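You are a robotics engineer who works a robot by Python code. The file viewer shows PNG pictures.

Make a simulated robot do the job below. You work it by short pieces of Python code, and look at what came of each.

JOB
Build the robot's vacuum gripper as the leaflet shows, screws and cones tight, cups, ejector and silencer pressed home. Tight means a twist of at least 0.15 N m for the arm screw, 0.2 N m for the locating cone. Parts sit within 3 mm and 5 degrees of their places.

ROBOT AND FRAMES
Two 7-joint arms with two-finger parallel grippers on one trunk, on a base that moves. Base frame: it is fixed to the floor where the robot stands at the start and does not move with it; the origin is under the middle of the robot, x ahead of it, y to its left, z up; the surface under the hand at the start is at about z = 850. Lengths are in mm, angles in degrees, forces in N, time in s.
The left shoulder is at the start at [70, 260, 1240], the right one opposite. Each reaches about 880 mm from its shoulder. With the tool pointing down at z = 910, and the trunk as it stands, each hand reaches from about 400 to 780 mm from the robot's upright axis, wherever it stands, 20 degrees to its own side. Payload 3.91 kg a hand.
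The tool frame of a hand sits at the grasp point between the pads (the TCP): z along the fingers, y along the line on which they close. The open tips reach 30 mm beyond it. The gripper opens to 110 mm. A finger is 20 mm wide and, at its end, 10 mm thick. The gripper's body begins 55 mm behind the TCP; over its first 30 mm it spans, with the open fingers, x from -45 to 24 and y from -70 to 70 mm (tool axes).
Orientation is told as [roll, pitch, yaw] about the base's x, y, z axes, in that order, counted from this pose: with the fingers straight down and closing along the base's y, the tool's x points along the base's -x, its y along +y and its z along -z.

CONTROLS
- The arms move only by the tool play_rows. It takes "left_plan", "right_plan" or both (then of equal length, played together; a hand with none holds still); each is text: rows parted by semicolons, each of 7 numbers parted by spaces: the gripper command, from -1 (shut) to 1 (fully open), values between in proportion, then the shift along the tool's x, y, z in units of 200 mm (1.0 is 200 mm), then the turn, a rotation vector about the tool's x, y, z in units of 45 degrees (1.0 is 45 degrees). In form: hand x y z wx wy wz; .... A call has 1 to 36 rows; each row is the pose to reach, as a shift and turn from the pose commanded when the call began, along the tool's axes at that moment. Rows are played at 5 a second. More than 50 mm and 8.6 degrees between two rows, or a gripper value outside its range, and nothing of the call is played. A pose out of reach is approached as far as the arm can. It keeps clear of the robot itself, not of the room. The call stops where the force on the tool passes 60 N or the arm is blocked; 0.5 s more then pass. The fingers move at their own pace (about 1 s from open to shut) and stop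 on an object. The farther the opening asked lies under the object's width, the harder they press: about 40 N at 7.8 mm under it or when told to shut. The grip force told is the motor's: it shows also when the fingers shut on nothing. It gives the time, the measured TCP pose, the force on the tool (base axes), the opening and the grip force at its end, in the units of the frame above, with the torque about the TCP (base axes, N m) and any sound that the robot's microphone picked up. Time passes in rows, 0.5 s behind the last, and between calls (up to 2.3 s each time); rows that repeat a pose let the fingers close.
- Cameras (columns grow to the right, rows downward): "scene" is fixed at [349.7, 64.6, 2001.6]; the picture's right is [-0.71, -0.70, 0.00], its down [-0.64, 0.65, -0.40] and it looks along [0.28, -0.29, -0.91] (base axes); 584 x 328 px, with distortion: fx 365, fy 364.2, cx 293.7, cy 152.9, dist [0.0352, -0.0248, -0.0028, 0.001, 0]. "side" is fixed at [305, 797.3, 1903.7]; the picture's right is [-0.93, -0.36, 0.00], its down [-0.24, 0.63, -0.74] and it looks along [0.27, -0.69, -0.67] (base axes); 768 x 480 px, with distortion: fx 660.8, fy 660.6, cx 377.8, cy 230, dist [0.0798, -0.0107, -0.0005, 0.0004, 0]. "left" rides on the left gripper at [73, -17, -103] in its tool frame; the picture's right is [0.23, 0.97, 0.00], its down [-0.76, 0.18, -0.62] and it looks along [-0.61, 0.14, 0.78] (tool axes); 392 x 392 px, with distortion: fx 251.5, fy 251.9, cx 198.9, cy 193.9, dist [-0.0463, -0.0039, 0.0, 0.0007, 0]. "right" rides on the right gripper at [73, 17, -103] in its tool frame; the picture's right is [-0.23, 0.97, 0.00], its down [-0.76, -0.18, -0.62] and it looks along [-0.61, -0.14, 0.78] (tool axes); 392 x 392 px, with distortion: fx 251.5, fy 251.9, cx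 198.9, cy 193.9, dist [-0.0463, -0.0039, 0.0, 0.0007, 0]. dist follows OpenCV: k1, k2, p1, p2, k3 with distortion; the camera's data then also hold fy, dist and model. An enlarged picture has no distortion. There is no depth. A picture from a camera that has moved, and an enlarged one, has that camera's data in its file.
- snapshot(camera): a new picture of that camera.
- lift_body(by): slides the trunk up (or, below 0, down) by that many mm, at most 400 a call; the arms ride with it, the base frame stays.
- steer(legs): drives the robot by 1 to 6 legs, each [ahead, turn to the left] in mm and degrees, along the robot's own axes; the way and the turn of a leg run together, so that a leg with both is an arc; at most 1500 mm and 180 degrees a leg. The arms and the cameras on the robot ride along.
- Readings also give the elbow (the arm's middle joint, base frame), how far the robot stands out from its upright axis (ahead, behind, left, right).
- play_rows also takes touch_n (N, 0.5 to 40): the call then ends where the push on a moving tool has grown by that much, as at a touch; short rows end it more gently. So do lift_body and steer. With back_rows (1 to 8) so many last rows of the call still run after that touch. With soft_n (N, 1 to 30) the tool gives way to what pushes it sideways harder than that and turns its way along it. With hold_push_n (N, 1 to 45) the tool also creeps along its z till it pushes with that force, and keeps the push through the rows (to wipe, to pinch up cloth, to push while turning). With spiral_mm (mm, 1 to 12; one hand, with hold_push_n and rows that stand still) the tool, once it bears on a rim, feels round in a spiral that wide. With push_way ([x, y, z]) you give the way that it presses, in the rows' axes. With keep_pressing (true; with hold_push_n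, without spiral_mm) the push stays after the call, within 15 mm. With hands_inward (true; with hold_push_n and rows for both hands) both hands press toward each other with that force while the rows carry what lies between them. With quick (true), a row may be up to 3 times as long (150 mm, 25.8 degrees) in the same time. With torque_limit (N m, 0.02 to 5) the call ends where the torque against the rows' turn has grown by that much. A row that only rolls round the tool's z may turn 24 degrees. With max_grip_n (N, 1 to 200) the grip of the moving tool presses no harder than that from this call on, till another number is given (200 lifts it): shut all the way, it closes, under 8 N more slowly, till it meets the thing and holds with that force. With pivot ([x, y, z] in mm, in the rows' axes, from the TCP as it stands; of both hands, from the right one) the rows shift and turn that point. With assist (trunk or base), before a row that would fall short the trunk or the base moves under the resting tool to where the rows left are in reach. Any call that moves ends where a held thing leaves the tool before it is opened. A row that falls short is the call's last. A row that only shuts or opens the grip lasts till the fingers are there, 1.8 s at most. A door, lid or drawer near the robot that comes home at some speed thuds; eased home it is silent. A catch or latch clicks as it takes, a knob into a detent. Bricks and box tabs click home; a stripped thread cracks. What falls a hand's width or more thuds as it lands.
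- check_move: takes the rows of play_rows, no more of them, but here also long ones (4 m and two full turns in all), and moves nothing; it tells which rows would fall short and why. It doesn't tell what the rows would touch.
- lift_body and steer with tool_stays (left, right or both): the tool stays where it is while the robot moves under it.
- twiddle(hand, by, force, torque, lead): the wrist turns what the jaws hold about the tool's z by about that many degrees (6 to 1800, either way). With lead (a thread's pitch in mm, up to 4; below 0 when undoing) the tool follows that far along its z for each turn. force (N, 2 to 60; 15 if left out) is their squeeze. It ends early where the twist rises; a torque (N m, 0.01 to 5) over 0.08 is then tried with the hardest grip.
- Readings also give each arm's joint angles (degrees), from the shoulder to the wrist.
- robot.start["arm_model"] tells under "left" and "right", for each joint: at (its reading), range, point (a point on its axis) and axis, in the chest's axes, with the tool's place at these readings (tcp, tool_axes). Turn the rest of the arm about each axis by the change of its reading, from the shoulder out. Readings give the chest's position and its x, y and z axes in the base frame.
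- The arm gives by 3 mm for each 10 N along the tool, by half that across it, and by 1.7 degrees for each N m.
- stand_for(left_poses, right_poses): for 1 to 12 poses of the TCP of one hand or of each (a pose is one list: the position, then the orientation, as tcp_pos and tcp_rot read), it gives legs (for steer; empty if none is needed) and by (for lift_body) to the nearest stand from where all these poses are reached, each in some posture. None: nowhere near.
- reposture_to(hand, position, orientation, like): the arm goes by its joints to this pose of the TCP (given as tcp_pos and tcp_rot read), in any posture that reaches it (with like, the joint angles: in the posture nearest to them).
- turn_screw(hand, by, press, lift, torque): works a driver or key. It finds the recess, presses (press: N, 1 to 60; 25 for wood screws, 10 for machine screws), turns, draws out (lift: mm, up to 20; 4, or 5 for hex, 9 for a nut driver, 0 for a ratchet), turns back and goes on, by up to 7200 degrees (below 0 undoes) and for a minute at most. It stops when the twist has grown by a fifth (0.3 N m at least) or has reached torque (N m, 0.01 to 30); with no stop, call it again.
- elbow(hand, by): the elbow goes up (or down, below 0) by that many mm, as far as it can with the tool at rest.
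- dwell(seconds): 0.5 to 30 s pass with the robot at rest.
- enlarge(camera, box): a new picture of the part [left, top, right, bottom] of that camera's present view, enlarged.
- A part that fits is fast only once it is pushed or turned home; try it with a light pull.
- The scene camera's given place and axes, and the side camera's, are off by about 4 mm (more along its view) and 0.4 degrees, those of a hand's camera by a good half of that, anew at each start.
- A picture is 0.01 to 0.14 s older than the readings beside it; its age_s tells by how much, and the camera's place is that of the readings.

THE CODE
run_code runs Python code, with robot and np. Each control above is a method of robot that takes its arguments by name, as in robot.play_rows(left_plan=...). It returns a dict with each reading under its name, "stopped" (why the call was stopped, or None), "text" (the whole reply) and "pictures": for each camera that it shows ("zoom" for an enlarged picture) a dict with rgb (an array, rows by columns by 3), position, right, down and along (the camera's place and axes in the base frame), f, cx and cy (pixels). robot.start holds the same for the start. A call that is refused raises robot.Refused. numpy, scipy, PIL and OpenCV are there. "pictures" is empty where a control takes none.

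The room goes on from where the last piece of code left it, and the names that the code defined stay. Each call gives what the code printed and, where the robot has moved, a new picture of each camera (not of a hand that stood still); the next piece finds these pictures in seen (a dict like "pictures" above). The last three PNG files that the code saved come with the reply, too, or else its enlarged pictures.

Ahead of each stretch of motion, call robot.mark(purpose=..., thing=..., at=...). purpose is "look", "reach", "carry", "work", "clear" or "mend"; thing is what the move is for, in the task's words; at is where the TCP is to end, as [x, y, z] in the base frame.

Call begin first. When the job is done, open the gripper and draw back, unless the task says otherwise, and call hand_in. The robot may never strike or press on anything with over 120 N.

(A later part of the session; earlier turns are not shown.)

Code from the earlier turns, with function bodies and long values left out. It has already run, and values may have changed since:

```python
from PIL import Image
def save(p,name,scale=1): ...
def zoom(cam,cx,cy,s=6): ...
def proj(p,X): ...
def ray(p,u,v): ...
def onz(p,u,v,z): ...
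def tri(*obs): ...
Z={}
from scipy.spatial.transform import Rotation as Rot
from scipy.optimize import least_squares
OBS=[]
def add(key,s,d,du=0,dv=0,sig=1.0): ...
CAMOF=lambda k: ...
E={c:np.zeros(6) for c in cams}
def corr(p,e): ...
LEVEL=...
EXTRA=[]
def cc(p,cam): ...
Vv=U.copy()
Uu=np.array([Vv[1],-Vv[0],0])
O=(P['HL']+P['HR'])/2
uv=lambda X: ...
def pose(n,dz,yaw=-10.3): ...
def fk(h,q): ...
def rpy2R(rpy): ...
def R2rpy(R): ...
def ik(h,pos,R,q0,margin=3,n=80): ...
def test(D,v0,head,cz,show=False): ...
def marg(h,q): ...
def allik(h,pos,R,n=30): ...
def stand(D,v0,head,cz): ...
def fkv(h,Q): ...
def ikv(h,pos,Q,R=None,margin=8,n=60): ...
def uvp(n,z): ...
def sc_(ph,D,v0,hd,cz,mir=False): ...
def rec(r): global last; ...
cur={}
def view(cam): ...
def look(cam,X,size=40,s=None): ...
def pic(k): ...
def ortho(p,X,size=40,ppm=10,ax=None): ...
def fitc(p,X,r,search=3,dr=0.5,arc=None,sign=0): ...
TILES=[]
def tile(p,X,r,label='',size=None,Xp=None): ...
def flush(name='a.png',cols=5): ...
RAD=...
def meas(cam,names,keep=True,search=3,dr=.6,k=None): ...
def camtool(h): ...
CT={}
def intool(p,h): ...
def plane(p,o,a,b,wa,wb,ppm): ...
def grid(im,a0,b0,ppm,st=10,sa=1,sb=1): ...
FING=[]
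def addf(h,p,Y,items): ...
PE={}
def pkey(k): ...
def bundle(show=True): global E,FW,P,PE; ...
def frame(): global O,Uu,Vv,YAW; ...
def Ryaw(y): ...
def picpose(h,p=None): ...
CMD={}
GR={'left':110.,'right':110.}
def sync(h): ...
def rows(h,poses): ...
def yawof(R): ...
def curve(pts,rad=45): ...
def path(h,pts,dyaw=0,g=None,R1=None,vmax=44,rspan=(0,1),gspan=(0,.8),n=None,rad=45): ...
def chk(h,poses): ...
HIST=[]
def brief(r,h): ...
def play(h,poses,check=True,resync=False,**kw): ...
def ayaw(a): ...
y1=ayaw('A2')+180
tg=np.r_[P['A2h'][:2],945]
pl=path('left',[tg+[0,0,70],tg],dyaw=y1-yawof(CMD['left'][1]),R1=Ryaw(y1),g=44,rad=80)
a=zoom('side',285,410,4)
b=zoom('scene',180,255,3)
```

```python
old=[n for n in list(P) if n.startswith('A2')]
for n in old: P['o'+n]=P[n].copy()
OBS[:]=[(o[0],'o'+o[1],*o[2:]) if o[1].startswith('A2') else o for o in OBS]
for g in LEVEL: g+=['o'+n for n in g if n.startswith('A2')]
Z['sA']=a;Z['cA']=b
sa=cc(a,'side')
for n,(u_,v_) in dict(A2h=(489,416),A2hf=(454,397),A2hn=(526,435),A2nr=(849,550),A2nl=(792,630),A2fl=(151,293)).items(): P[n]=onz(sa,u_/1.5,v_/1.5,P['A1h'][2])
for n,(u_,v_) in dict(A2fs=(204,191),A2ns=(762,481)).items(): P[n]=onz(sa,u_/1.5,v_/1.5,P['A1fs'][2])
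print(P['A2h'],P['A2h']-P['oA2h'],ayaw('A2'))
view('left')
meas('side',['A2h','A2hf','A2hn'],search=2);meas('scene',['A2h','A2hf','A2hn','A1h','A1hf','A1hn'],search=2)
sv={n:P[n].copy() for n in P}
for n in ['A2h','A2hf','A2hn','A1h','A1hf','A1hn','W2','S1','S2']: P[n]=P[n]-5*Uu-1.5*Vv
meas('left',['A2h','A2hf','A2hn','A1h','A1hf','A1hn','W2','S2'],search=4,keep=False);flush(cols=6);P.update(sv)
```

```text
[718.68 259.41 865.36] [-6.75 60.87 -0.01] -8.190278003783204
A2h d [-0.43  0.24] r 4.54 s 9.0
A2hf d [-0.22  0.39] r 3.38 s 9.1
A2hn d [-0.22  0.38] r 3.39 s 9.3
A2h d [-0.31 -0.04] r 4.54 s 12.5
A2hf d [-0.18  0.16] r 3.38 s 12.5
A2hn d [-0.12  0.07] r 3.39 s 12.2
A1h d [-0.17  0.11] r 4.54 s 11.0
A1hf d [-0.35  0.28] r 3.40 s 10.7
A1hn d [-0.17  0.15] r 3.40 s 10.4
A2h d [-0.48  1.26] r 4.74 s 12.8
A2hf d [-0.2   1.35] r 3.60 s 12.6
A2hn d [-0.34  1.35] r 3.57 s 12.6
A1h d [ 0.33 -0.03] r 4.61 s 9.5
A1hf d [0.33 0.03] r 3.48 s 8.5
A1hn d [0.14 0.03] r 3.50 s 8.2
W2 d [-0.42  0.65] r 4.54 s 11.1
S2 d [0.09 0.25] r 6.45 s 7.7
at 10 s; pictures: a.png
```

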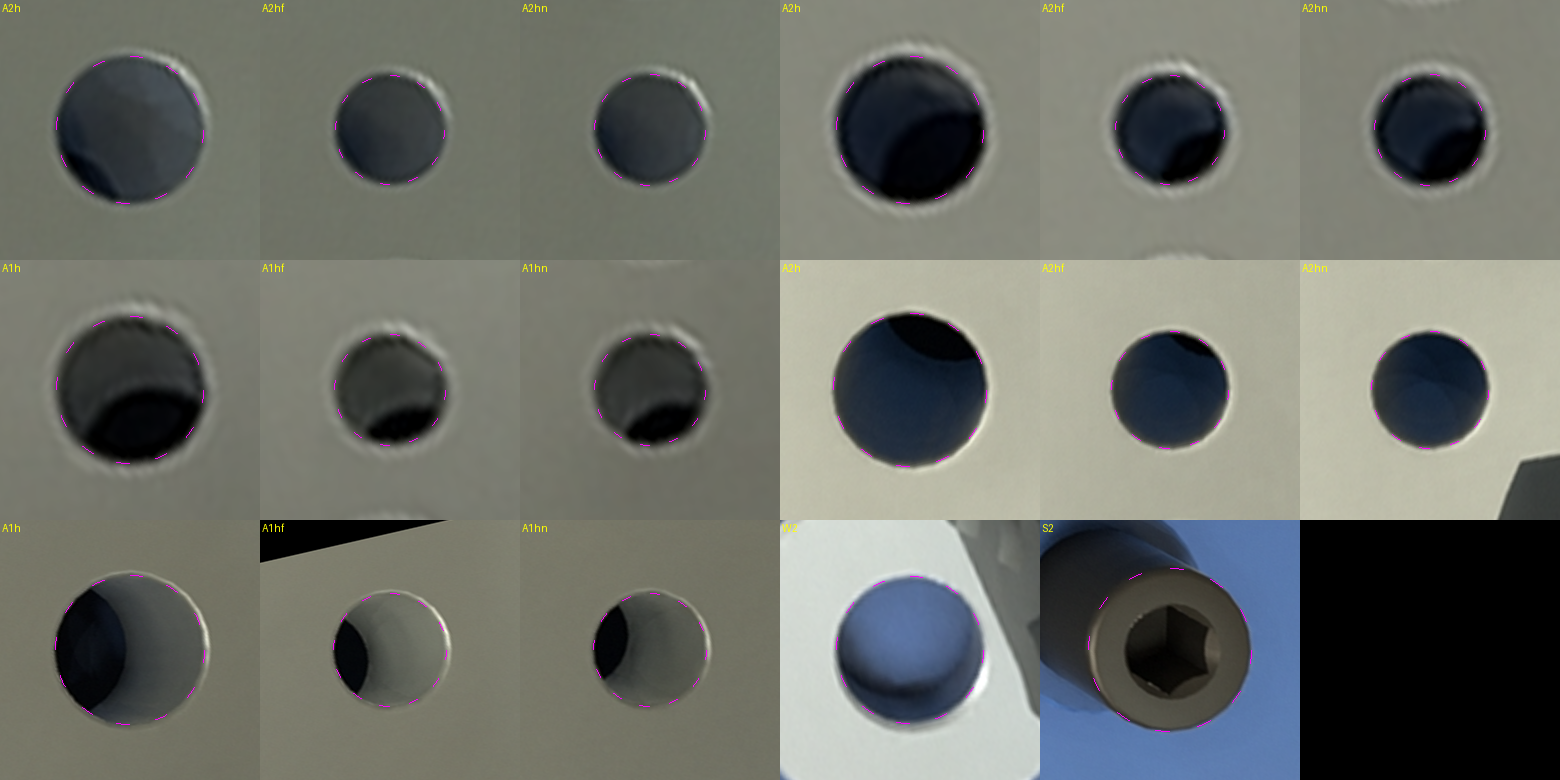

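```python
for n in ['A2h','A2hf','A2hn','A1h','A1hf','A1hn','W2','S1','S2']: P[n]=P[n]-5*Uu-1.0*Vv
import io,contextlib
def quiet(f,*a,**k):
    with contextlib.redirect_stdout(io.StringIO()): return f(*a,**k)
quiet(meas,'left',['A2h','A2hf','A2hn','A1h','A1hf','A1hn','W2','S2'],search=3);TILES.clear();P.update(sv)
for n,(u_,v_) in dict(A2fs=(204,191),A2ns=(762,481),A2nr=(849,550),A2nl=(792,630)).items(): OBS.append(('sA',n,u_/1.5,v_/1.5,1))
for n,(u_,v_) in dict(A2ns=(544,579),A2nr=(612,592),A2nl=(560,631)).items(): OBS.append(('cA',n,u_/2,v_/2,1))
bundle();print(O,YAW,P['A1h'],P['A2h'],P['W2'],ayaw('A2'))
print({h:intool(cur[h],h)['position'] for h in CT})
```

```text
{'scene': array([ 0.47,  2.06,  1.03, -0.08, -0.18,  0.08]), 'side': array([ 0.38,  3.28,  2.28,  0.23, -0.03, -0.03]), 'left': array([ 0.57, -2.38, -0.84,  0.19,  0.24, -0.18]), 'right': array([ 0.65, -1.09, -0.45, -0.1 ,  0.21, -0.13])} w,zt [ 9.6  29.77]
rms 0.5419640170804078 bad [] finger 0.30130471989432633
(np.float64(164.0), np.float64(-594.5), np.float64(1327.9)) [ 0.03 -0.43 -0.18  0.02  0.01 -0.01]
(np.float64(238.5), np.float64(-73.4), np.float64(1262.2)) [-0.86  0.24 -0.37 -0.01 -0.01 -0.02]
(np.float64(262.4), np.float64(-209.7), np.float64(1321.6)) [-0.52 -1.32  0.    0.05 -0.01  0.01]
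(np.float64(346.5), np.float64(-457.0), np.float64(1269.1)) [ 1.03  0.4  -0.8  -0.02  0.02  0.  ]
(np.float64(799.5), np.float64(203.3), np.float64(1048.4)) [ 0.41 -1.36 -0.58 -0.01  0.03 -0.02]
[ 602.54 -208.14  894.74] -10.10734448800134 [790.28 129.71 866.97] [715.34 258.91 866.97] [643.69 167.16 857.33] -8.110978249869595
{'left': array([  75.45,  -16.99, -102.18]), 'right': array([  73.96,   17.89, -102.67])}
at 10 s; pictures: 119_zoom.png, 120_zoom.png, 121_zoom.png
```

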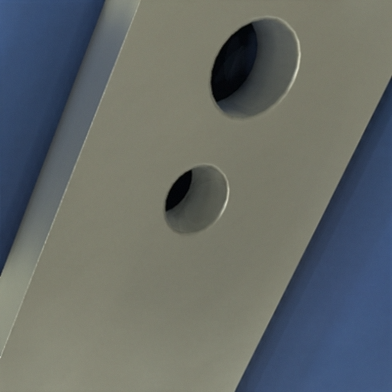

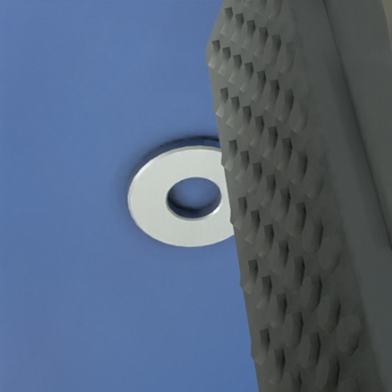

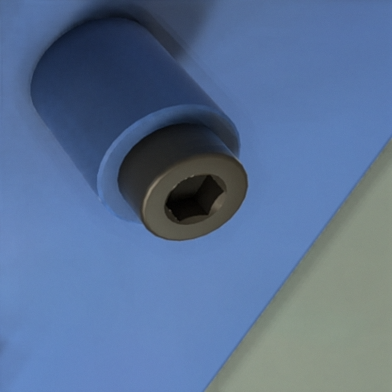

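```python
def tool_from_cam(h,p):
    q=intool(p,h);Rc=np.array([p['right'],p['down'],p['along']]).T;Rq=np.array([q['right'],q['down'],q['along']]).T
    Rt=Rc@Rq.T;return p['position']-Rt@q['position'],Rt
pc=corr(cur['left'],E['left']+PE[tuple(np.round(cur['left']['position'],1))]);tp,Rt=tool_from_cam('left',pc)
print(tp,CMD['left'][0],R2rpy(Rt))
CMD['left']=(tp,CMD['left'][1])
y1=ayaw('A2')+180;tg=np.r_[P['A2h'][:2],887.8]
pl=path('left',[np.r_[tg[:2],tp[2]-4],tg],R1=Ryaw(y1),g=44,vmax=22,rspan=(0,.6),rad=20)
for p_,_,_ in pl: print(p_,end='')
robot.mark(purpose='reach',thing='arm',at=tg.tolist())
r=play('left',pl)
def locate(h,names,search=3,show=True,keep=False,upd=True,dr=.4,prior=1.0):
    view(h);ob=[]
    for n in names:
        k=look(h,P[n],size=RAD[n]*2+22);p=pic(k);X,r_,s=fitc(p,P[n],RAD[n],search,dr)
        if show: tile(p,X,r_,n)
        print('  ',n,'d',(X-P[n])[:2],'r %.2f s %.1f'%(r_,s));ob.append((n,X))
        if keep: OBS.append((k,n,*proj(p,X),1.0))
    C=p['position']
    def res(t):
        r=[]
        for n,X in ob:
            d=X-C;Y=C+t+d*(P[n][2]-C[2]-t[2])/d[2];r+=list((Y-P[n])[:2]/.15)
        return np.r_[r,(t-t0)/prior]
    tp,Rt=tool_from_cam(h,p);t0=((np.array(last[h+'_tcp_pos'])+CMD[h][0])/2-tp)*2/3
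    s=least_squares(res,t0,loss='soft_l1');print('   tool',tp+s.x,'cmd',CMD[h][0],'corr',s.x,'res',s.fun*.15)
    OFF[h]=s.x
    if upd: CMD[h]=(tp+s.x,CMD[h][1])
    return tp+s.x,Rt
OFF={}
locate('left',['A2h','A2hf','A2hn'],upd=False);flush()
```

```text
[726.23 199.46 944.9 ] [725.43 198.55 945.  ] [  0.13   0.12 169.36]
[725.2  205.08 944.52][722.17 221.59 943.41][718.59 241.14 941.08][715.71 256.87 930.07][715.34 258.91 910.35][715.34 258.91 893.53][715.34 258.91 887.8 ]t 12.1 pos [714.3, 259.3, 887.9] rot [0.0, 0.3, 171.8] F [1.0, 2.2, 4.8] T [0.04, 0.01, 0.0] open 43.9 grip 0.1 q [90.7, 72.5, -124.3, 96.1, -56.3, -3.3, -45.4]  
   >> ["left joints allow a turn about the tool's z of: [130.0, -220.0]"]
   pic-cmd [-1.56  0.27  0.03] read-cmd [-1.04  0.39  0.1 ] rot [-0.1  -0.14 -0.07]
   A2h d [-1.91 -0.42] r 4.68 s 10.5
   A2hf d [-1.9  -0.46] r 3.55 s 8.4
   A2hn d [-1.95 -0.43] r 3.51 s 10.6
   tool [715.47 259.6  887.47] cmd [715.34 258.91 887.8 ] corr [ 1.69  0.42 -0.36] res [ 0.01  0.02 -0.03 -0.02  0.   -0.    0.15  0.07 -0.06]
at 12 s; pictures: scene, left, side, a.png
```

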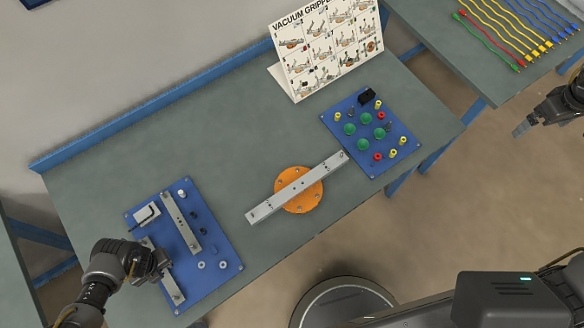

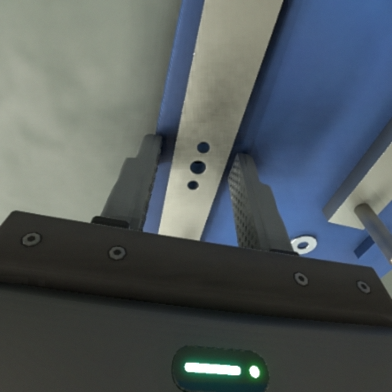

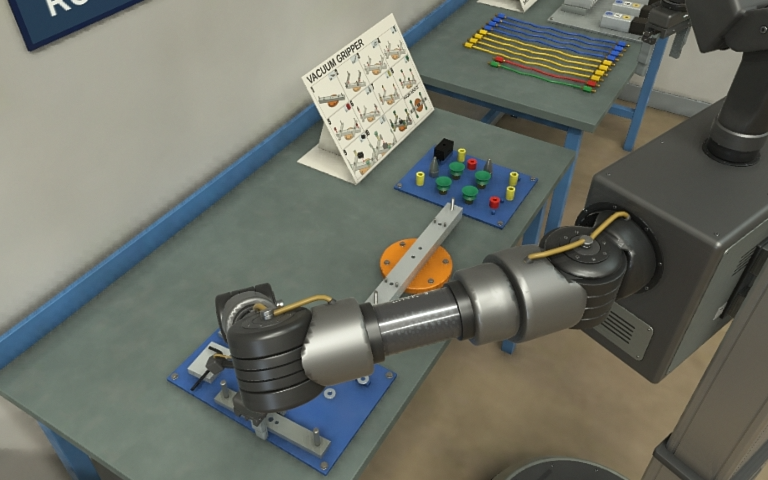

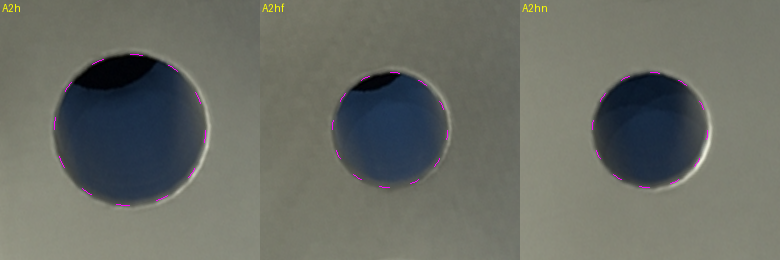

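```python
def grip(h,g,n=1,**kw):
    return play(h,[(CMD[h][0],CMD[h][1],g)]*n,check=False,**kw)
r=grip('left',0,2)
locate('left',['A2h','A2hf','A2hn'],upd=False);TILES.clear()
k=look('left',P['A2h'],size=60);save(Z[k],'a.png',2)
```

```text
t 13.0 pos [712.8, 258.8, 886.7] rot [0.1, 0.3, 171.8] F [-1.1, 0.8, 6.1] T [0.13, 0.01, -0.03] open 29.4 grip 40.2 q [90.8, 72.7, -124.2, 96.3, -56.4, -3.3, -45.5]  
   >> ['left_mean force: [-0.47, 0.04, 6.23]', 'right_mean force: [0.01, -0.02, -0.16]', "left joints allow a turn about the tool's z of: [130.0, -220.0]"]
   pic-cmd [-2.36  0.5   0.21] read-cmd [-2.54 -0.11 -1.1 ] rot [-0.2  -0.09 -0.08]
   A2h d [-1.96  0.26] r 4.67 s 10.3
   A2hf d [-1.95  0.21] r 3.54 s 7.5
   A2hn d [-2.01  0.22] r 3.52 s 11.0
   tool [714.56 259.15 887.4 ] cmd [715.34 258.91 887.8 ] corr [ 1.59 -0.26 -0.61] res [ 0.    0.03 -0.04 -0.01  0.02 -0.02  0.13  0.02 -0.02]
at 13 s; pictures: scene, left, side, a.png
```

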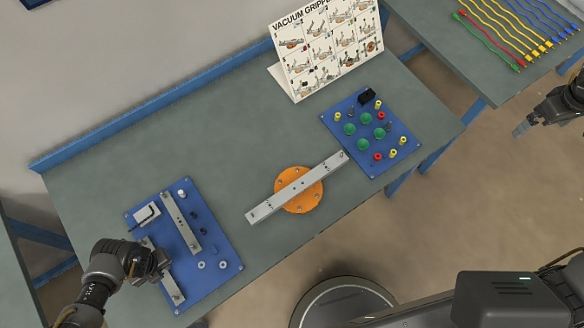

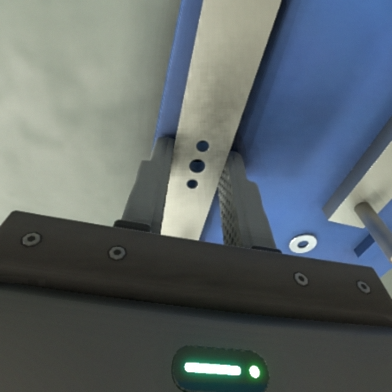

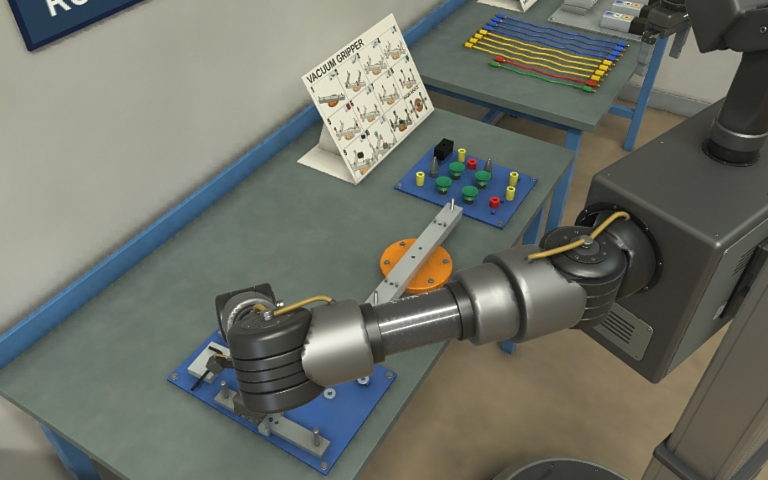

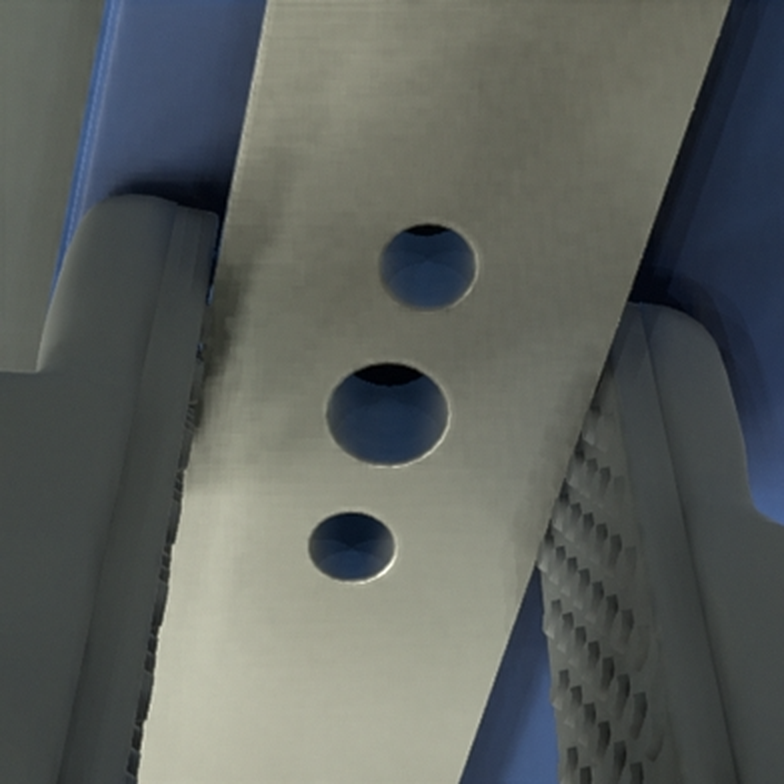

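```python
def zat(p,X,u,v):
    o,d=ray(p,u,v);t=((X[:2]-o[:2])@d[:2])/(d[:2]@d[:2]);return (o+t*d)[2]
def height(key,s,top,bot,z):
    p=pic(key);X=onz(p,top[0]/s,top[1]/s,z);return z-zat(p,X,bot[0]/s,bot[1]/s)
print('arm',height('sL2',1.5,(460,526),(461,557),867),height('sL3',1.5,(936,550),(938,583),867),height('sL1',1.5,(528,577),(533,609),867))
print('beam',height('sB1',1.5,(349,609),(348,695),895),'block',height('sL2',1.5,(739,425),(739,446),863),height('sL2',1.5,(961,540),(960,561),863))
print('ej',height('sR',1.5,(361,151),(358,232),899),height('sR',1.5,(361,151),(352,269),899))
quiet(meas,'left',['A2h','A2hf','A2hn'],search=3);TILES.clear()
print({n:round(float(P[n][2]),1) for n in ['A2h','W1','W2','S1','sil','HL','TL','PLf','Y1','R1','C1','N1','EJ','A1fs','bb1','bLnr']})
print(np.linalg.norm(P['A2hf']-P['A2hn']),np.linalg.norm(P['A1fs']-P['A1ns']),np.linalg.norm(P['HL']-P['HR']),np.linalg.norm(P['TL']-P['TR']),np.linalg.norm(P['EL']-P['ER']),np.linalg.norm(P['C1']-P['C2']))
```

```text
arm 10.77353139314414 11.757083795792369 10.928466769521037
beam 29.285140087796663 block 7.334578097601707 7.3886020313359495
ej 28.728072918837825 42.18409037665265
{'A2h': 867.0, 'W1': 866.4, 'W2': 857.3, 'S1': 890.1, 'sil': 900.5, 'HL': 894.7, 'TL': 928.7, 'PLf': 904.8, 'Y1': 884.5, 'R1': 874.7, 'C1': 890.9, 'N1': 910.8, 'EJ': 899.0, 'A1fs': 909.4, 'bb1': 863.5, 'bLnr': 858.3}
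25.98147608278512 195.85675429184042 220.16390051527014 343.8041317080219 32.03099915299125 71.90526310741473
at 13 s; pictures: 138_zoom.png, 139_zoom.png, 140_zoom.png
```

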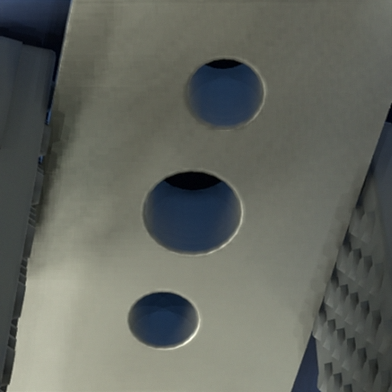

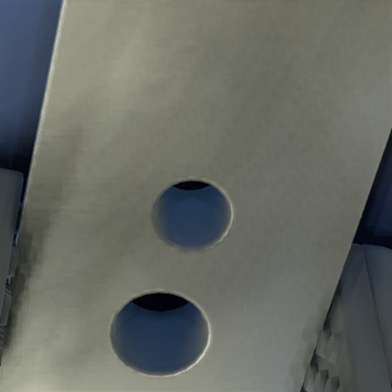

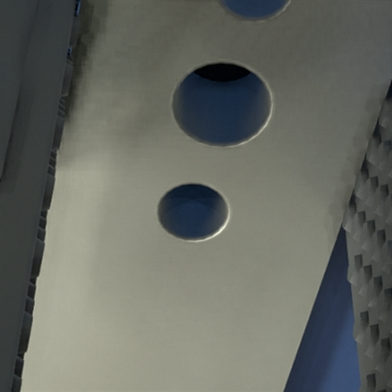

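```python
view('side');k=look('side',P['A2h']+18*Vv,s=6);im=np.asarray(Z[k]['rgb'])[120:360,230:550];save({'rgb':im},'a.png',4);ks=k
k=look('left',P['A2h'],size=75);f_=intool(Z[k],'left')
i1=grid(plane(f_,[9.6,-35,-10],[0,1,0],[0,0,1],70,50,12),-35,-10,12);i2=grid(plane(f_,[-20,14.7,-10],[1,0,0],[0,0,1],40,50,12),-20,-10,12)
Image.fromarray(np.clip(np.hstack([i1,i2])*1.6,0,255).astype(np.uint8)).save('b.png')
```

```text
at 13 s; pictures: a.png, b.png
```

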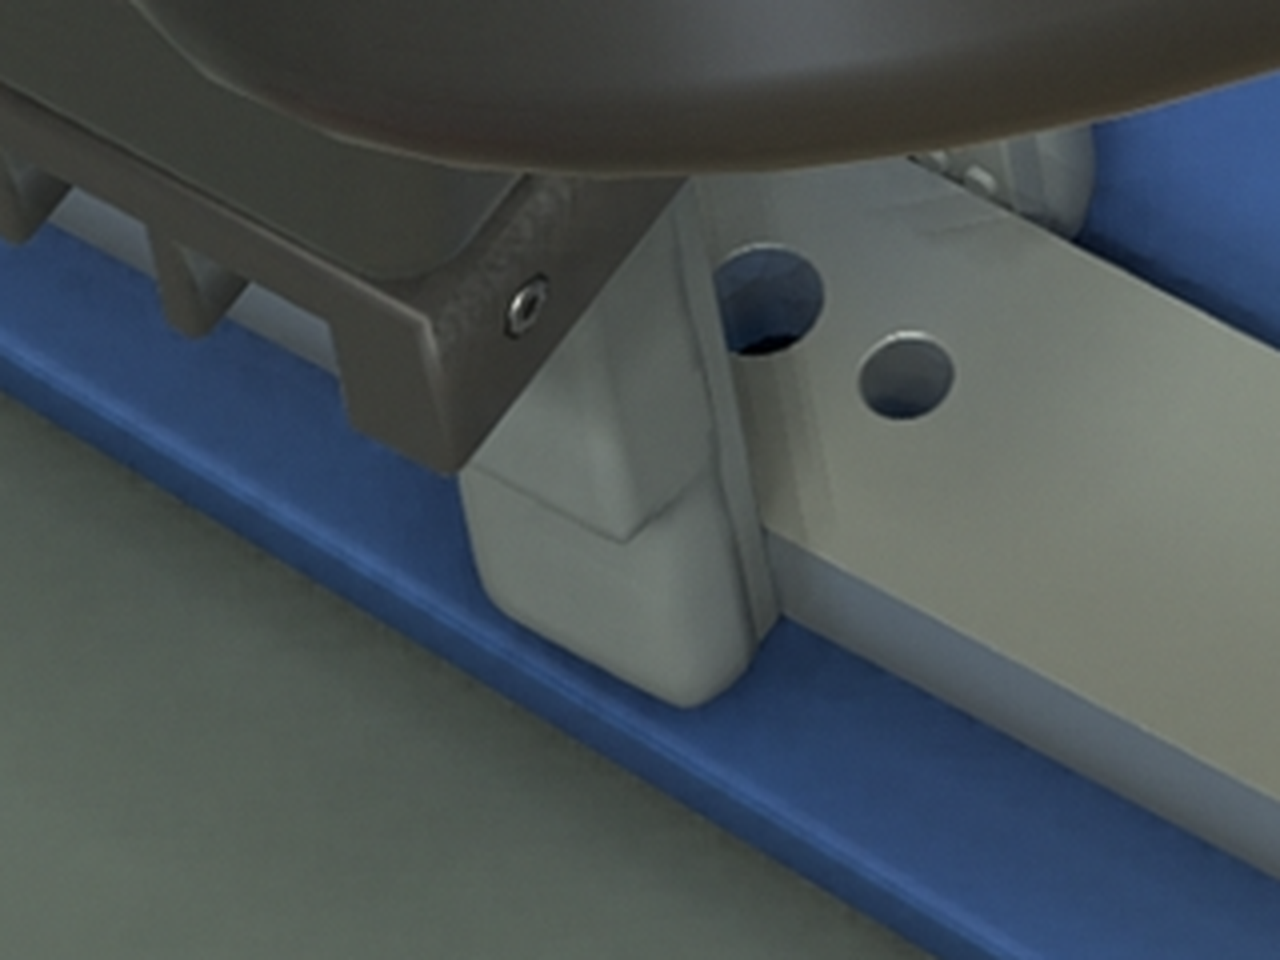

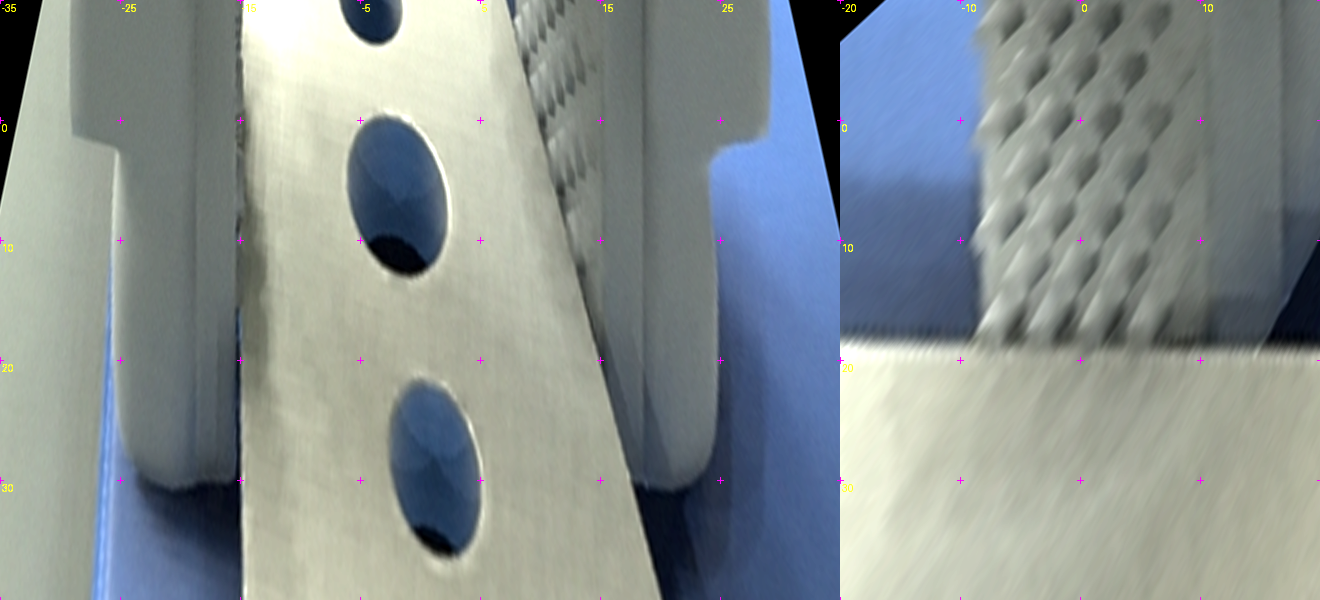

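```python
EXTRA[:]=[('A2h',2,868.0,0.4)]
quiet(bundle);print(O,YAW,P['HR'],P['A2h'],P['PRf']-P['PRn'],P['PLf']-P['PLn'])
def inhand(h,X,r_,search=2.5,dr=.4,label='',size=None,arc=None,sign=0):
    # X in the tool frame
    q=intool(cur[h],h);u_,v_=proj(q,X);d=(np.asarray(X)-q['position'])@q['along']
    s=float(np.clip(392/((size or 2*r_+22)*q['f']/d),1.2,6));p=intool(zoom(h,u_,v_,s),h)
    Y,rr,sc=fitc(p,X,r_,search,dr,arc=arc,sign=sign);tile(p,Y,rr,label);print('   inhand',label,Y,'r %.2f s %.1f'%(rr,sc));return Y,rr
view('left')
hs=[inhand('left',[x,0,19.8],r_)[0] for x,r_ in ((13,3.5),(0,4.6),(-13,3.5))];TILES.clear()
print(np.linalg.norm(hs[0]-hs[2]))
hc=np.mean(hs,0);y1=YAW+180;Rz=Ryaw(y1)
tg=P['HR']-Rz@np.r_[hc[:2],0];tg[2]=945
p0=CMD['left'][0]
pl=path('left',[np.r_[p0[:2],995],np.r_[tg[:2],995],tg],R1=Rz,rspan=(.2,.8),rad=45)
print(len(pl),tg)
robot.mark(purpose='carry',thing='arm',at=[float(tg[0]),float(tg[1]),926])
r=play('left',pl)
```

```text
[ 602.26 -207.88  895.53] -10.080007095493299 [ 583.05 -316.18  895.52] [714.7  258.87 867.88] [25.62 -4.74 -0.04] [25.61 -4.36 -0.01]
   inhand  [13.95 -0.08 19.8 ] r 3.50 s 7.9
   inhand  [ 1.01  0.   19.8 ] r 4.64 s 9.9
   inhand  [-11.89   0.05  19.8 ] r 3.49 s 10.4
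25.84191724946965
22 [ 582.04 -316.01  945.  ]
t 17.9 pos [580.9, -317.9, 945.1] rot [0.0, 0.1, 170.2] F [0.1, 0.1, -3.3] T [-0.01, 0.02, 0.02] open 29.4 grip 40.2 q [92.6, -8.8, -118.2, 63.1, -65.1, 14.8, 4.8]  
   >> ["left joints allow a turn about the tool's z of: [190.0, -180.0]"]
   pic-cmd [-0.17 -0.83  0.26] read-cmd [-1.14 -1.89  0.1 ] rot [0.11 0.05 0.21]
at 18 s; pictures: scene, left, side, 145_zoom.png, 146_zoom.png, 147_zoom.png
```

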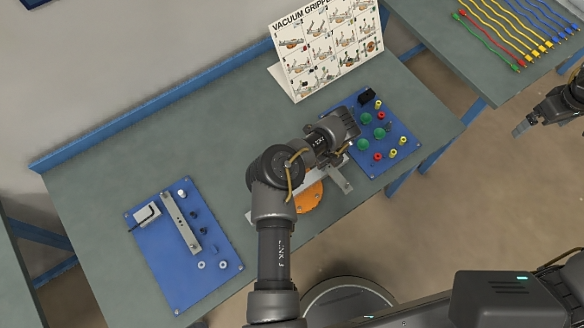

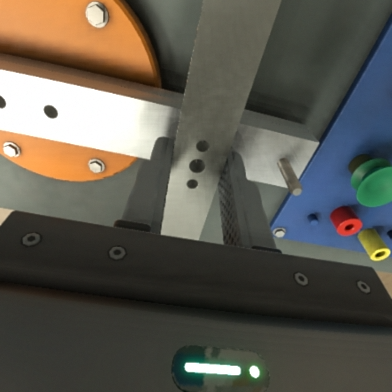

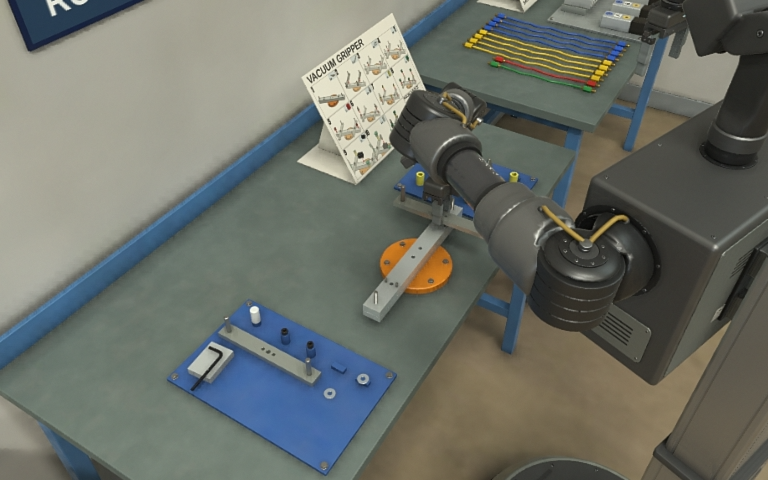

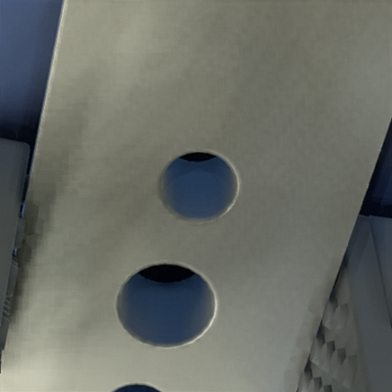

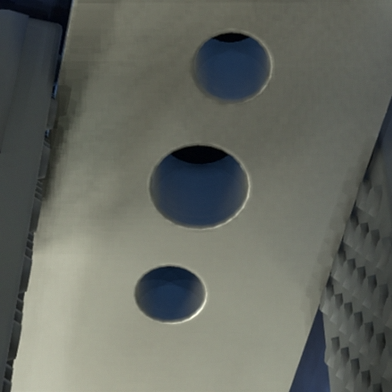

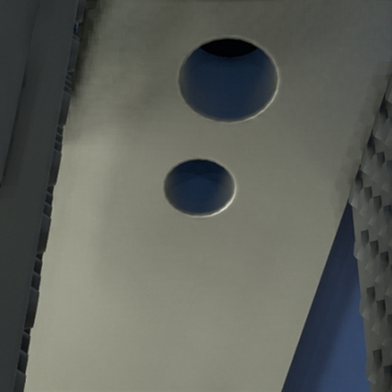

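```python
RAD.update(TR=2.8,TL=2.8)
tp,Rt=locate('left',['ER','TR'],upd=False,dr=.6)
hs=[inhand('left',[x+.6,0,20.5],r_)[0] for x,r_ in ((13,3.5),(0,4.6),(-13,3.5))];flush()
k=look('left',P['TR']-[0,0,25],size=70);p_=pic(k);p_['position']=p_['position']+OFF['left']
Xc=P['HR']-55*Vv
i1=grid(ortho(p_,Xc,70,10),35,35,10,5,-1,-1)
k2=look('left',P['HR']+50*Vv,size=70);p_=pic(k2);p_['position']=p_['position']+OFF['left']
i2=grid(ortho(p_,P['HR']+50*Vv,70,10),35,35,10,5,-1,-1)
Image.fromarray(np.hstack([i2,i1])).save('b.png')
print([ (n,uv(P[n])) for n in ['BRf','BRn','TR','HR','ER']])
```

```text
ER d [-0.82 -0.56] r 4.47 s 15.9
   TR d [-1.05 -0.72] r 2.67 s 7.3
   tool [ 582.68 -316.2   945.07] cmd [ 582.04 -316.01  945.  ] corr [ 0.81  0.64 -0.2 ] res [ 0.07 -0.04 -0.09  0.02  0.16  0.11 -0.01]
   inhand  [13.56  0.13 20.5 ] r 3.66 s 4.7
   inhand  [ 0.6   0.08 20.5 ] r 4.71 s 7.1
   inhand  [-12.36   0.14  20.5 ] r 3.54 s 9.3
[('BRf', array([  19.84, -189.85,  895.45])), ('BRn', array([ -19.96, -189.56,  895.48])), ('TR', array([  -0.02, -171.78,  929.3 ])), ('HR', array([   0.04, -109.99,  895.52])), ('ER', array([ -0.07, -15.93, 895.56]))]
at 18 s; pictures: a.png, b.png
```

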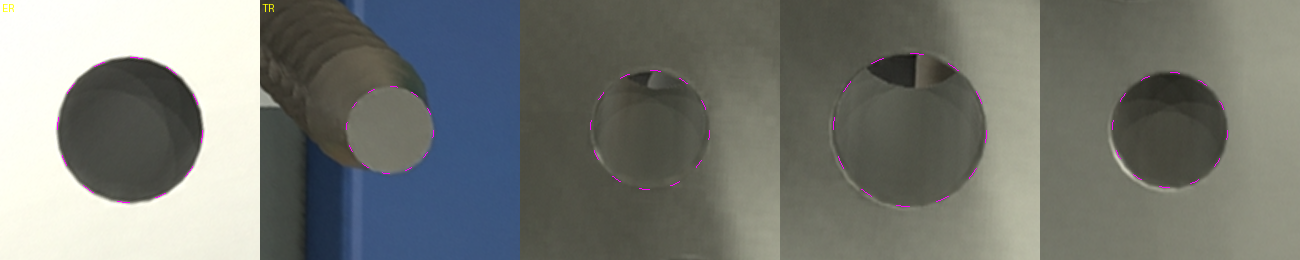

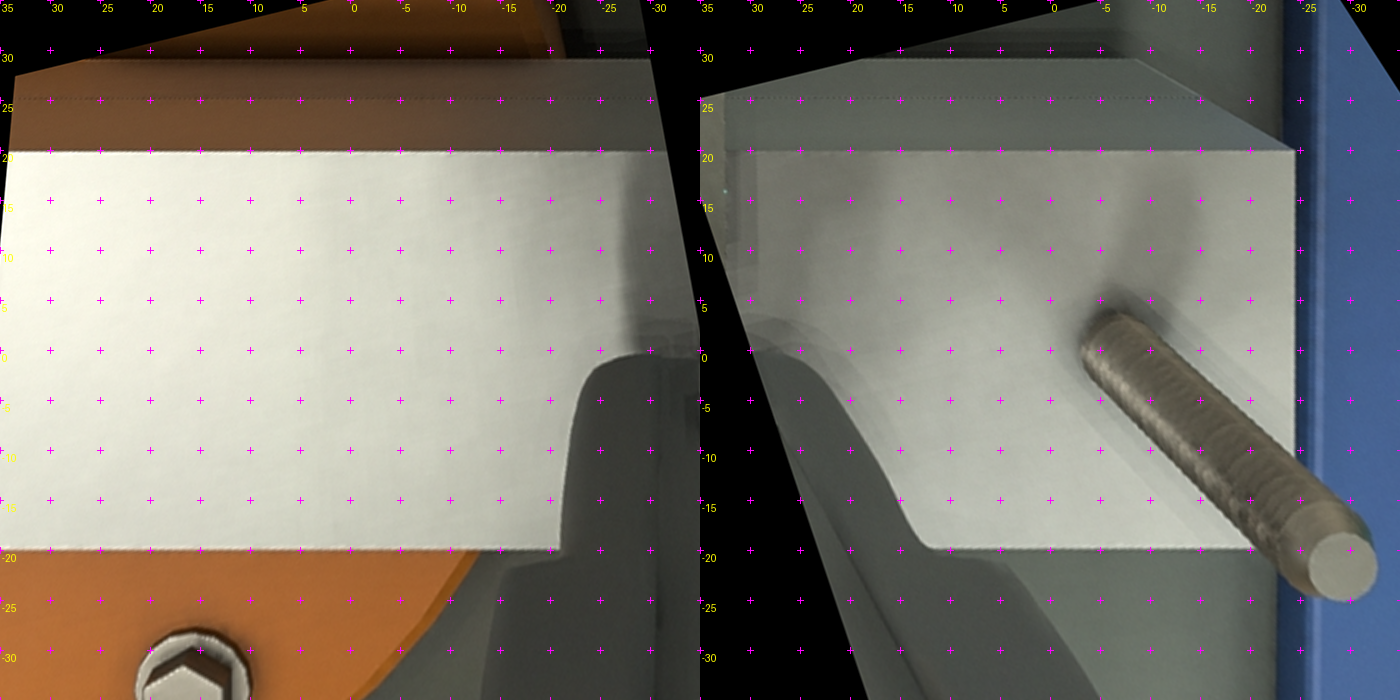

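```python
def step(h,d,dyaw=0,g=None,per=6,n=None,hold=0,**kw):
    p0,Rz=CMD[h];d=np.asarray(d,float);n=n or max(1,int(np.ceil(np.linalg.norm(d)/per)),int(np.ceil(abs(dyaw)/8)));g0=GR[h];g=g0 if g is None else g
    pl=[(p0+d*t,Rot.from_euler('z',dyaw*t,degrees=True).as_matrix()@Rz,g) for t in np.arange(1,n+1)/n]
    return pl+[pl[-1]]*hold
def seq(h,*segs):
    # segs: (absolute position or None, gripper or None, rows)
    p,Rz=CMD[h];g=GR[h];out=[]
    for q,gg,n in segs:
        q=p if q is None else np.asarray(q,float);g=g if gg is None else gg
        out+=[(p+(q-p)*t,Rz,g) for t in np.arange(1,n+1)/n];p=q
    return out
quiet(meas,'left',['ER','TR']);TILES.clear()
CMD['left']=(tp,CMD['left'][1])
tg=P['HR']-Rt@np.r_[0.6,0.1,0]
Rn=Rot.from_euler('z',-0.2,degrees=True).as_matrix()@CMD['left'][1]
pl=[(np.r_[tg[:2],z],Rn,0) for z in (941,937.5,934.5,931.5,929,927,925,923.5)]
r=play('left',pl,touch_n=8)
k=look('left',P['HR']+[0,0,12],size=60);save(Z[k],'a.png',2)
```

```text
t 20.2 pos [581.2, -316.7, 929.4] rot [0.0, -0.2, 169.7] F [-0.3, 0.2, -2.1] T [-0.01, 0.01, 0.04] open 29.4 grip 39.8 q [90.7, -9.4, -119.2, 61.3, -64.1, 14.3, 3.6] STOP stopped in row 8 (left hand): the force on the tool changed by as much as was asked; the commanded pose now lies on the row's line, as far along as the tool got
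   >> ["left joints allow a turn about the tool's z of: [190.0, -180.0]", "stopped in row 8 (left hand): the force on the tool changed by as much as was asked; the commanded pose now lies on the row's line, as far along as the tool got"]
at 20 s; pictures: scene, left, side, a.png
```

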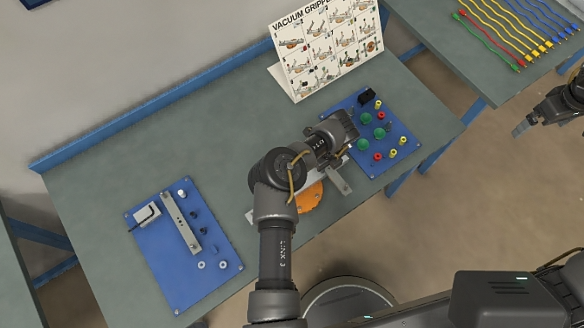

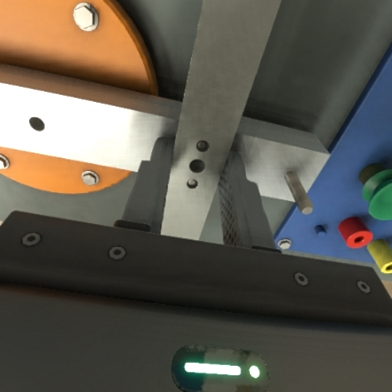

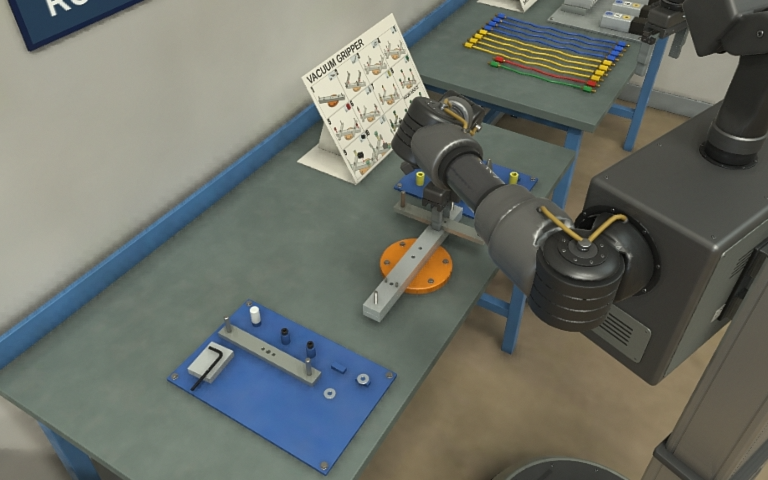

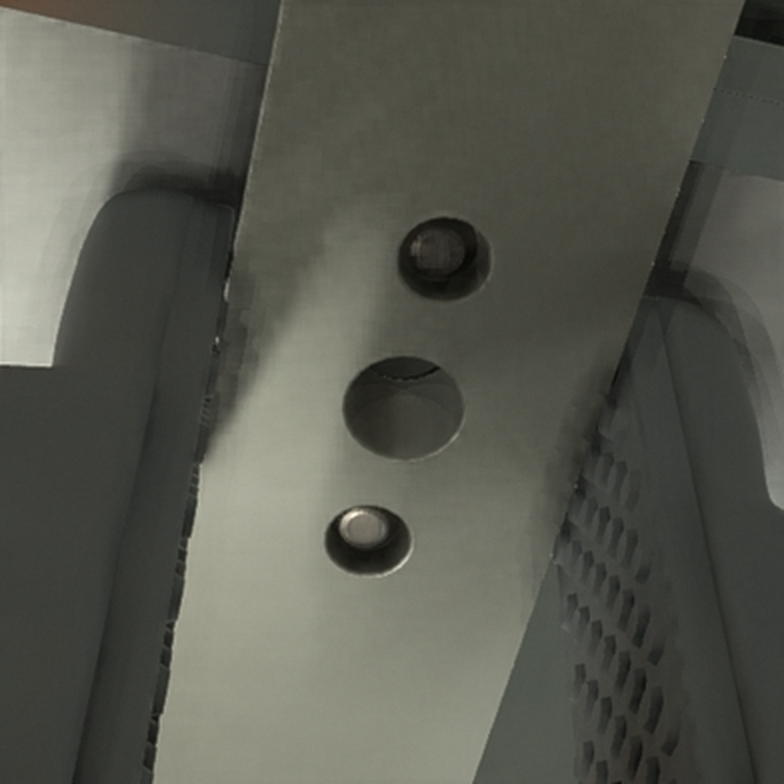

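```python
TIP=32.3
def play(h,poses,check=True,resync=False,**kw):
    if check:
        t=chk(h,poses)
        if 'every row is in reach' not in t: raise RuntimeError(t)
    p0=CMD[h][0].copy()
    r=rec(robot.play_rows(**{h+'_plan':rows(h,poses)},**kw));GR[h]=poses[-1][2]
    brief(r,h);a,Ra=picpose(h);b=np.array(r[h+'_tcp_pos'])
    if r['stopped'] or resync:
        import re
        m=re.search(r'row (\d+)',r['stopped'] or '');i=int(m.group(1))-1 if m else len(poses)-1
        vert=np.linalg.norm(poses[i][0][:2]-(poses[i-1][0][:2] if i else p0[:2]))<0.7
        if vert and not resync: CMD[h]=(np.r_[poses[i][0][:2],(a[2]+b[2])/2],poses[i][1].copy());GR[h]=poses[i][2]
        else: sync(h)
        print('   now',CMD[h][0],'pic',a)
    else:
        CMD[h]=(poses[-1][0].copy(),poses[-1][1].copy())
        HIST.append((h,CMD[h][0].copy(),a,b))
        print('   pic-cmd',a-CMD[h][0],'read-cmd',b-CMD[h][0],'rot',np.degrees(Rot.from_matrix(Ra@CMD[h][1].T).as_rotvec()))
    return r
print(CMD['left'][0],picpose('left')[0]);CMD['left']=(np.r_[tg[:2],CMD['left'][0][2]],Rn)
robot.mark(purpose='clear',thing='arm',at=[float(tg[0]),float(tg[1]),985])
r=grip('left',41)
p0=CMD['left'][0];tg=np.r_[P['A1h'][:2],927]
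pl=path('left',[np.r_[p0[:2],995],np.r_[tg[:2],995],tg],R1=Ryaw(ayaw('A1')+180),rspan=(.2,.8),g=40,gspan=(.3,.6))
robot.mark(purpose='reach',thing='arm',at=[float(tg[0]),float(tg[1]),890])
r=play('left',pl)
tp,Rt=locate('left',['A1h','A1hf','A1hn','S1'],upd=False,keep=True);flush()
```

```text
[ 581.29 -316.81  928.81] [ 581.38 -316.92  928.23]
t 21.0 pos [581.3, -317.1, 929.2] rot [-0.1, -0.1, 169.7] F [0.0, 0.2, -0.2] T [-0.02, -0.01, 0.01] open 41.6 grip 0.0 q [90.6, -9.4, -119.3, 61.1, -64.1, 14.3, 3.5]  
   >> ['left_mean force: [-0.49, 0.32, -0.95]', 'right_mean force: [0.06, 0.01, 0.11]', "left joints allow a turn about the tool's z of: [190.0, -180.0]"]
   pic-cmd [-1.02 -1.36 -0.74] read-cmd [-1.18 -1.12  0.39] rot [ 0.11  0.21 -0.05]
t 25.1 pos [789.2, 126.8, 925.7] rot [-0.1, -0.2, 169.7] F [0.3, -0.6, 0.5] T [0.0, -0.02, 0.02] open 40.7 grip 0.0 q [96.3, 51.5, -125.6, 83.0, -60.0, 7.5, -37.9]  
   >> ["left joints allow a turn about the tool's z of: [140.0, -220.0]"]
   pic-cmd [-0.87 -2.48 -1.41] read-cmd [-0.44 -3.   -1.3 ] rot [0.11 0.15 0.23]
   A1h d [-0.86 -0.98] r 4.67 s 11.2
   A1hf d [-0.93 -0.91] r 3.53 s 8.8
   A1hn d [-0.69 -1.01] r 3.54 s 12.0
   S1 d [-0.4  -0.84] r 6.48 s 4.6
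   tool [789.91 128.32 926.34] cmd [789.64 129.8  927.  ] corr [1.14 1.   0.75] res [-0.09  0.01 -0.1   0.07  0.02 -0.01  0.23 -0.08  0.11  0.05  0.04]
at 25 s; pictures: scene, left, side, a.png
```

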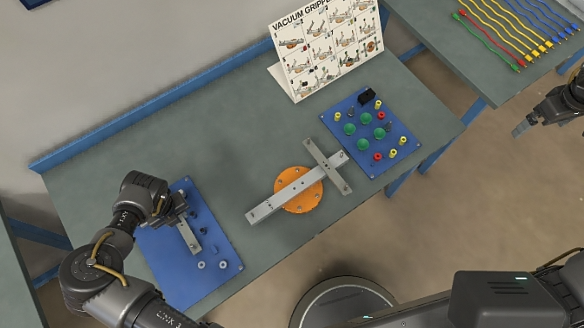

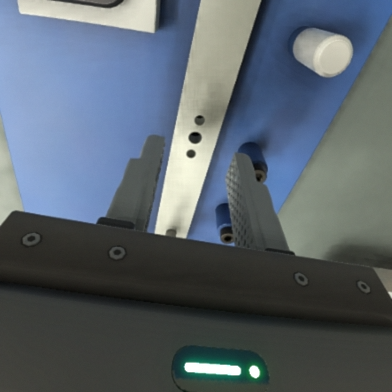

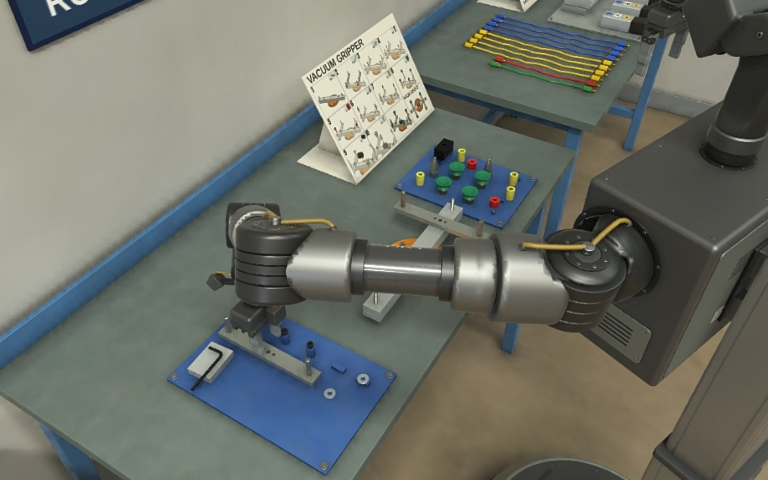

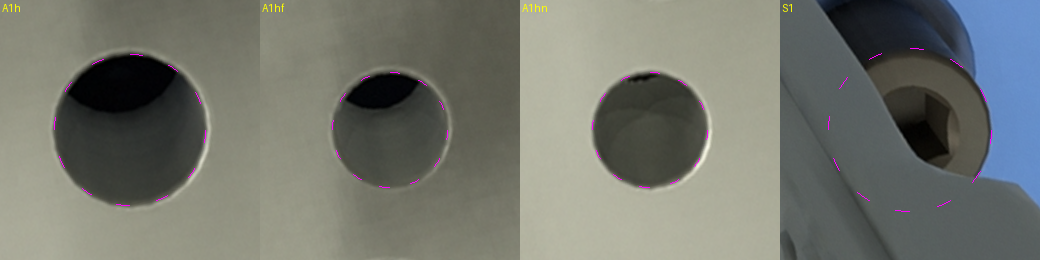

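```python
OBS[:]=[o for o in OBS if not(o[1]=='S1' and o[0].startswith('l_'))]
FING[:]=[(h,a,b,Y+np.sign(Y)*0.85,kind) for h,a,b,Y,kind in FING]
EXTRA[:]=[('A2h',2,869.4,0.5),('HR',2,897.7,0.6)];PS=0.6
bundle();TIP=30.6
print(O,YAW,{h:intool(cur[h],h)['position'] for h in CT},{n:round(float(P[n][2]),1) for n in ['A1h','W1','W2','S1','HL']})
tp,Rt=locate('left',['A1h','A1hf','A1hn'],show=False)
```

```text
{'scene': array([ 0.83,  1.42, -1.45, -0.07, -0.18,  0.1 ]), 'side': array([ 0.47,  1.65,  0.39,  0.24, -0.01, -0.01]), 'left': array([ 0.69, -2.17, -3.16,  0.12,  0.19, -0.18]), 'right': array([ 0.67, -0.84, -2.84, -0.18,  0.21, -0.11])} w,zt [ 9.75 29.72]
rms 0.5366886369572423 bad [] finger 0.29418304371062787
(np.float64(164.0), np.float64(-594.5), np.float64(1327.9)) [-0.1  -0.19 -0.02  0.01 -0.   -0.01]
(np.float64(238.5), np.float64(-73.4), np.float64(1262.2)) [-0.47  0.43 -0.21 -0.02 -0.01 -0.02]
(np.float64(262.4), np.float64(-209.7), np.float64(1321.6)) [-0.33 -0.87  0.13  0.06 -0.01  0.01]
(np.float64(346.5), np.float64(-457.0), np.float64(1269.1)) [ 0.75  0.68 -0.65 -0.03  0.03  0.01]
(np.float64(656.8), np.float64(-312.8), np.float64(1048.2)) [-0.14  0.23  0.35 -0.01 -0.   -0.01]
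(np.float64(787.5), np.float64(266.2), np.float64(991.1)) [ 0.37 -0.25  0.06  0.    0.01 -0.  ]
(np.float64(799.5), np.float64(203.3), np.float64(1048.4)) [ 0.53 -0.12 -0.16 -0.01  0.03 -0.01]
(np.float64(863.9), np.float64(130.8), np.float64(1028.4)) [-0.63 -0.21 -0.24  0.   -0.01 -0.  ]
[ 602.13 -208.19  897.28] -10.12915162066889 {'left': array([  76.73,  -17.16, -104.13]), 'right': array([  75.21,   18.21, -104.7 ])} {'A1h': 869.5, 'W1': 868.9, 'W2': 859.9, 'S1': 892.6, 'HL': 897.3}
   A1h d [-0.3  -0.71] r 4.68 s 11.7
   A1hf d [-0.35 -0.72] r 3.54 s 8.3
   A1hn d [-0.22 -0.73] r 3.55 s 12.2
   tool [789.34 128.05 926.16] cmd [789.64 129.8  927.  ] corr [0.57 0.72 0.57] res [-0.01  0.01 -0.02 -0.01  0.02 -0.    0.02  0.01  0.01]
at 25 s; pictures: 180_zoom.png, 181_zoom.png, 182_zoom.png
```

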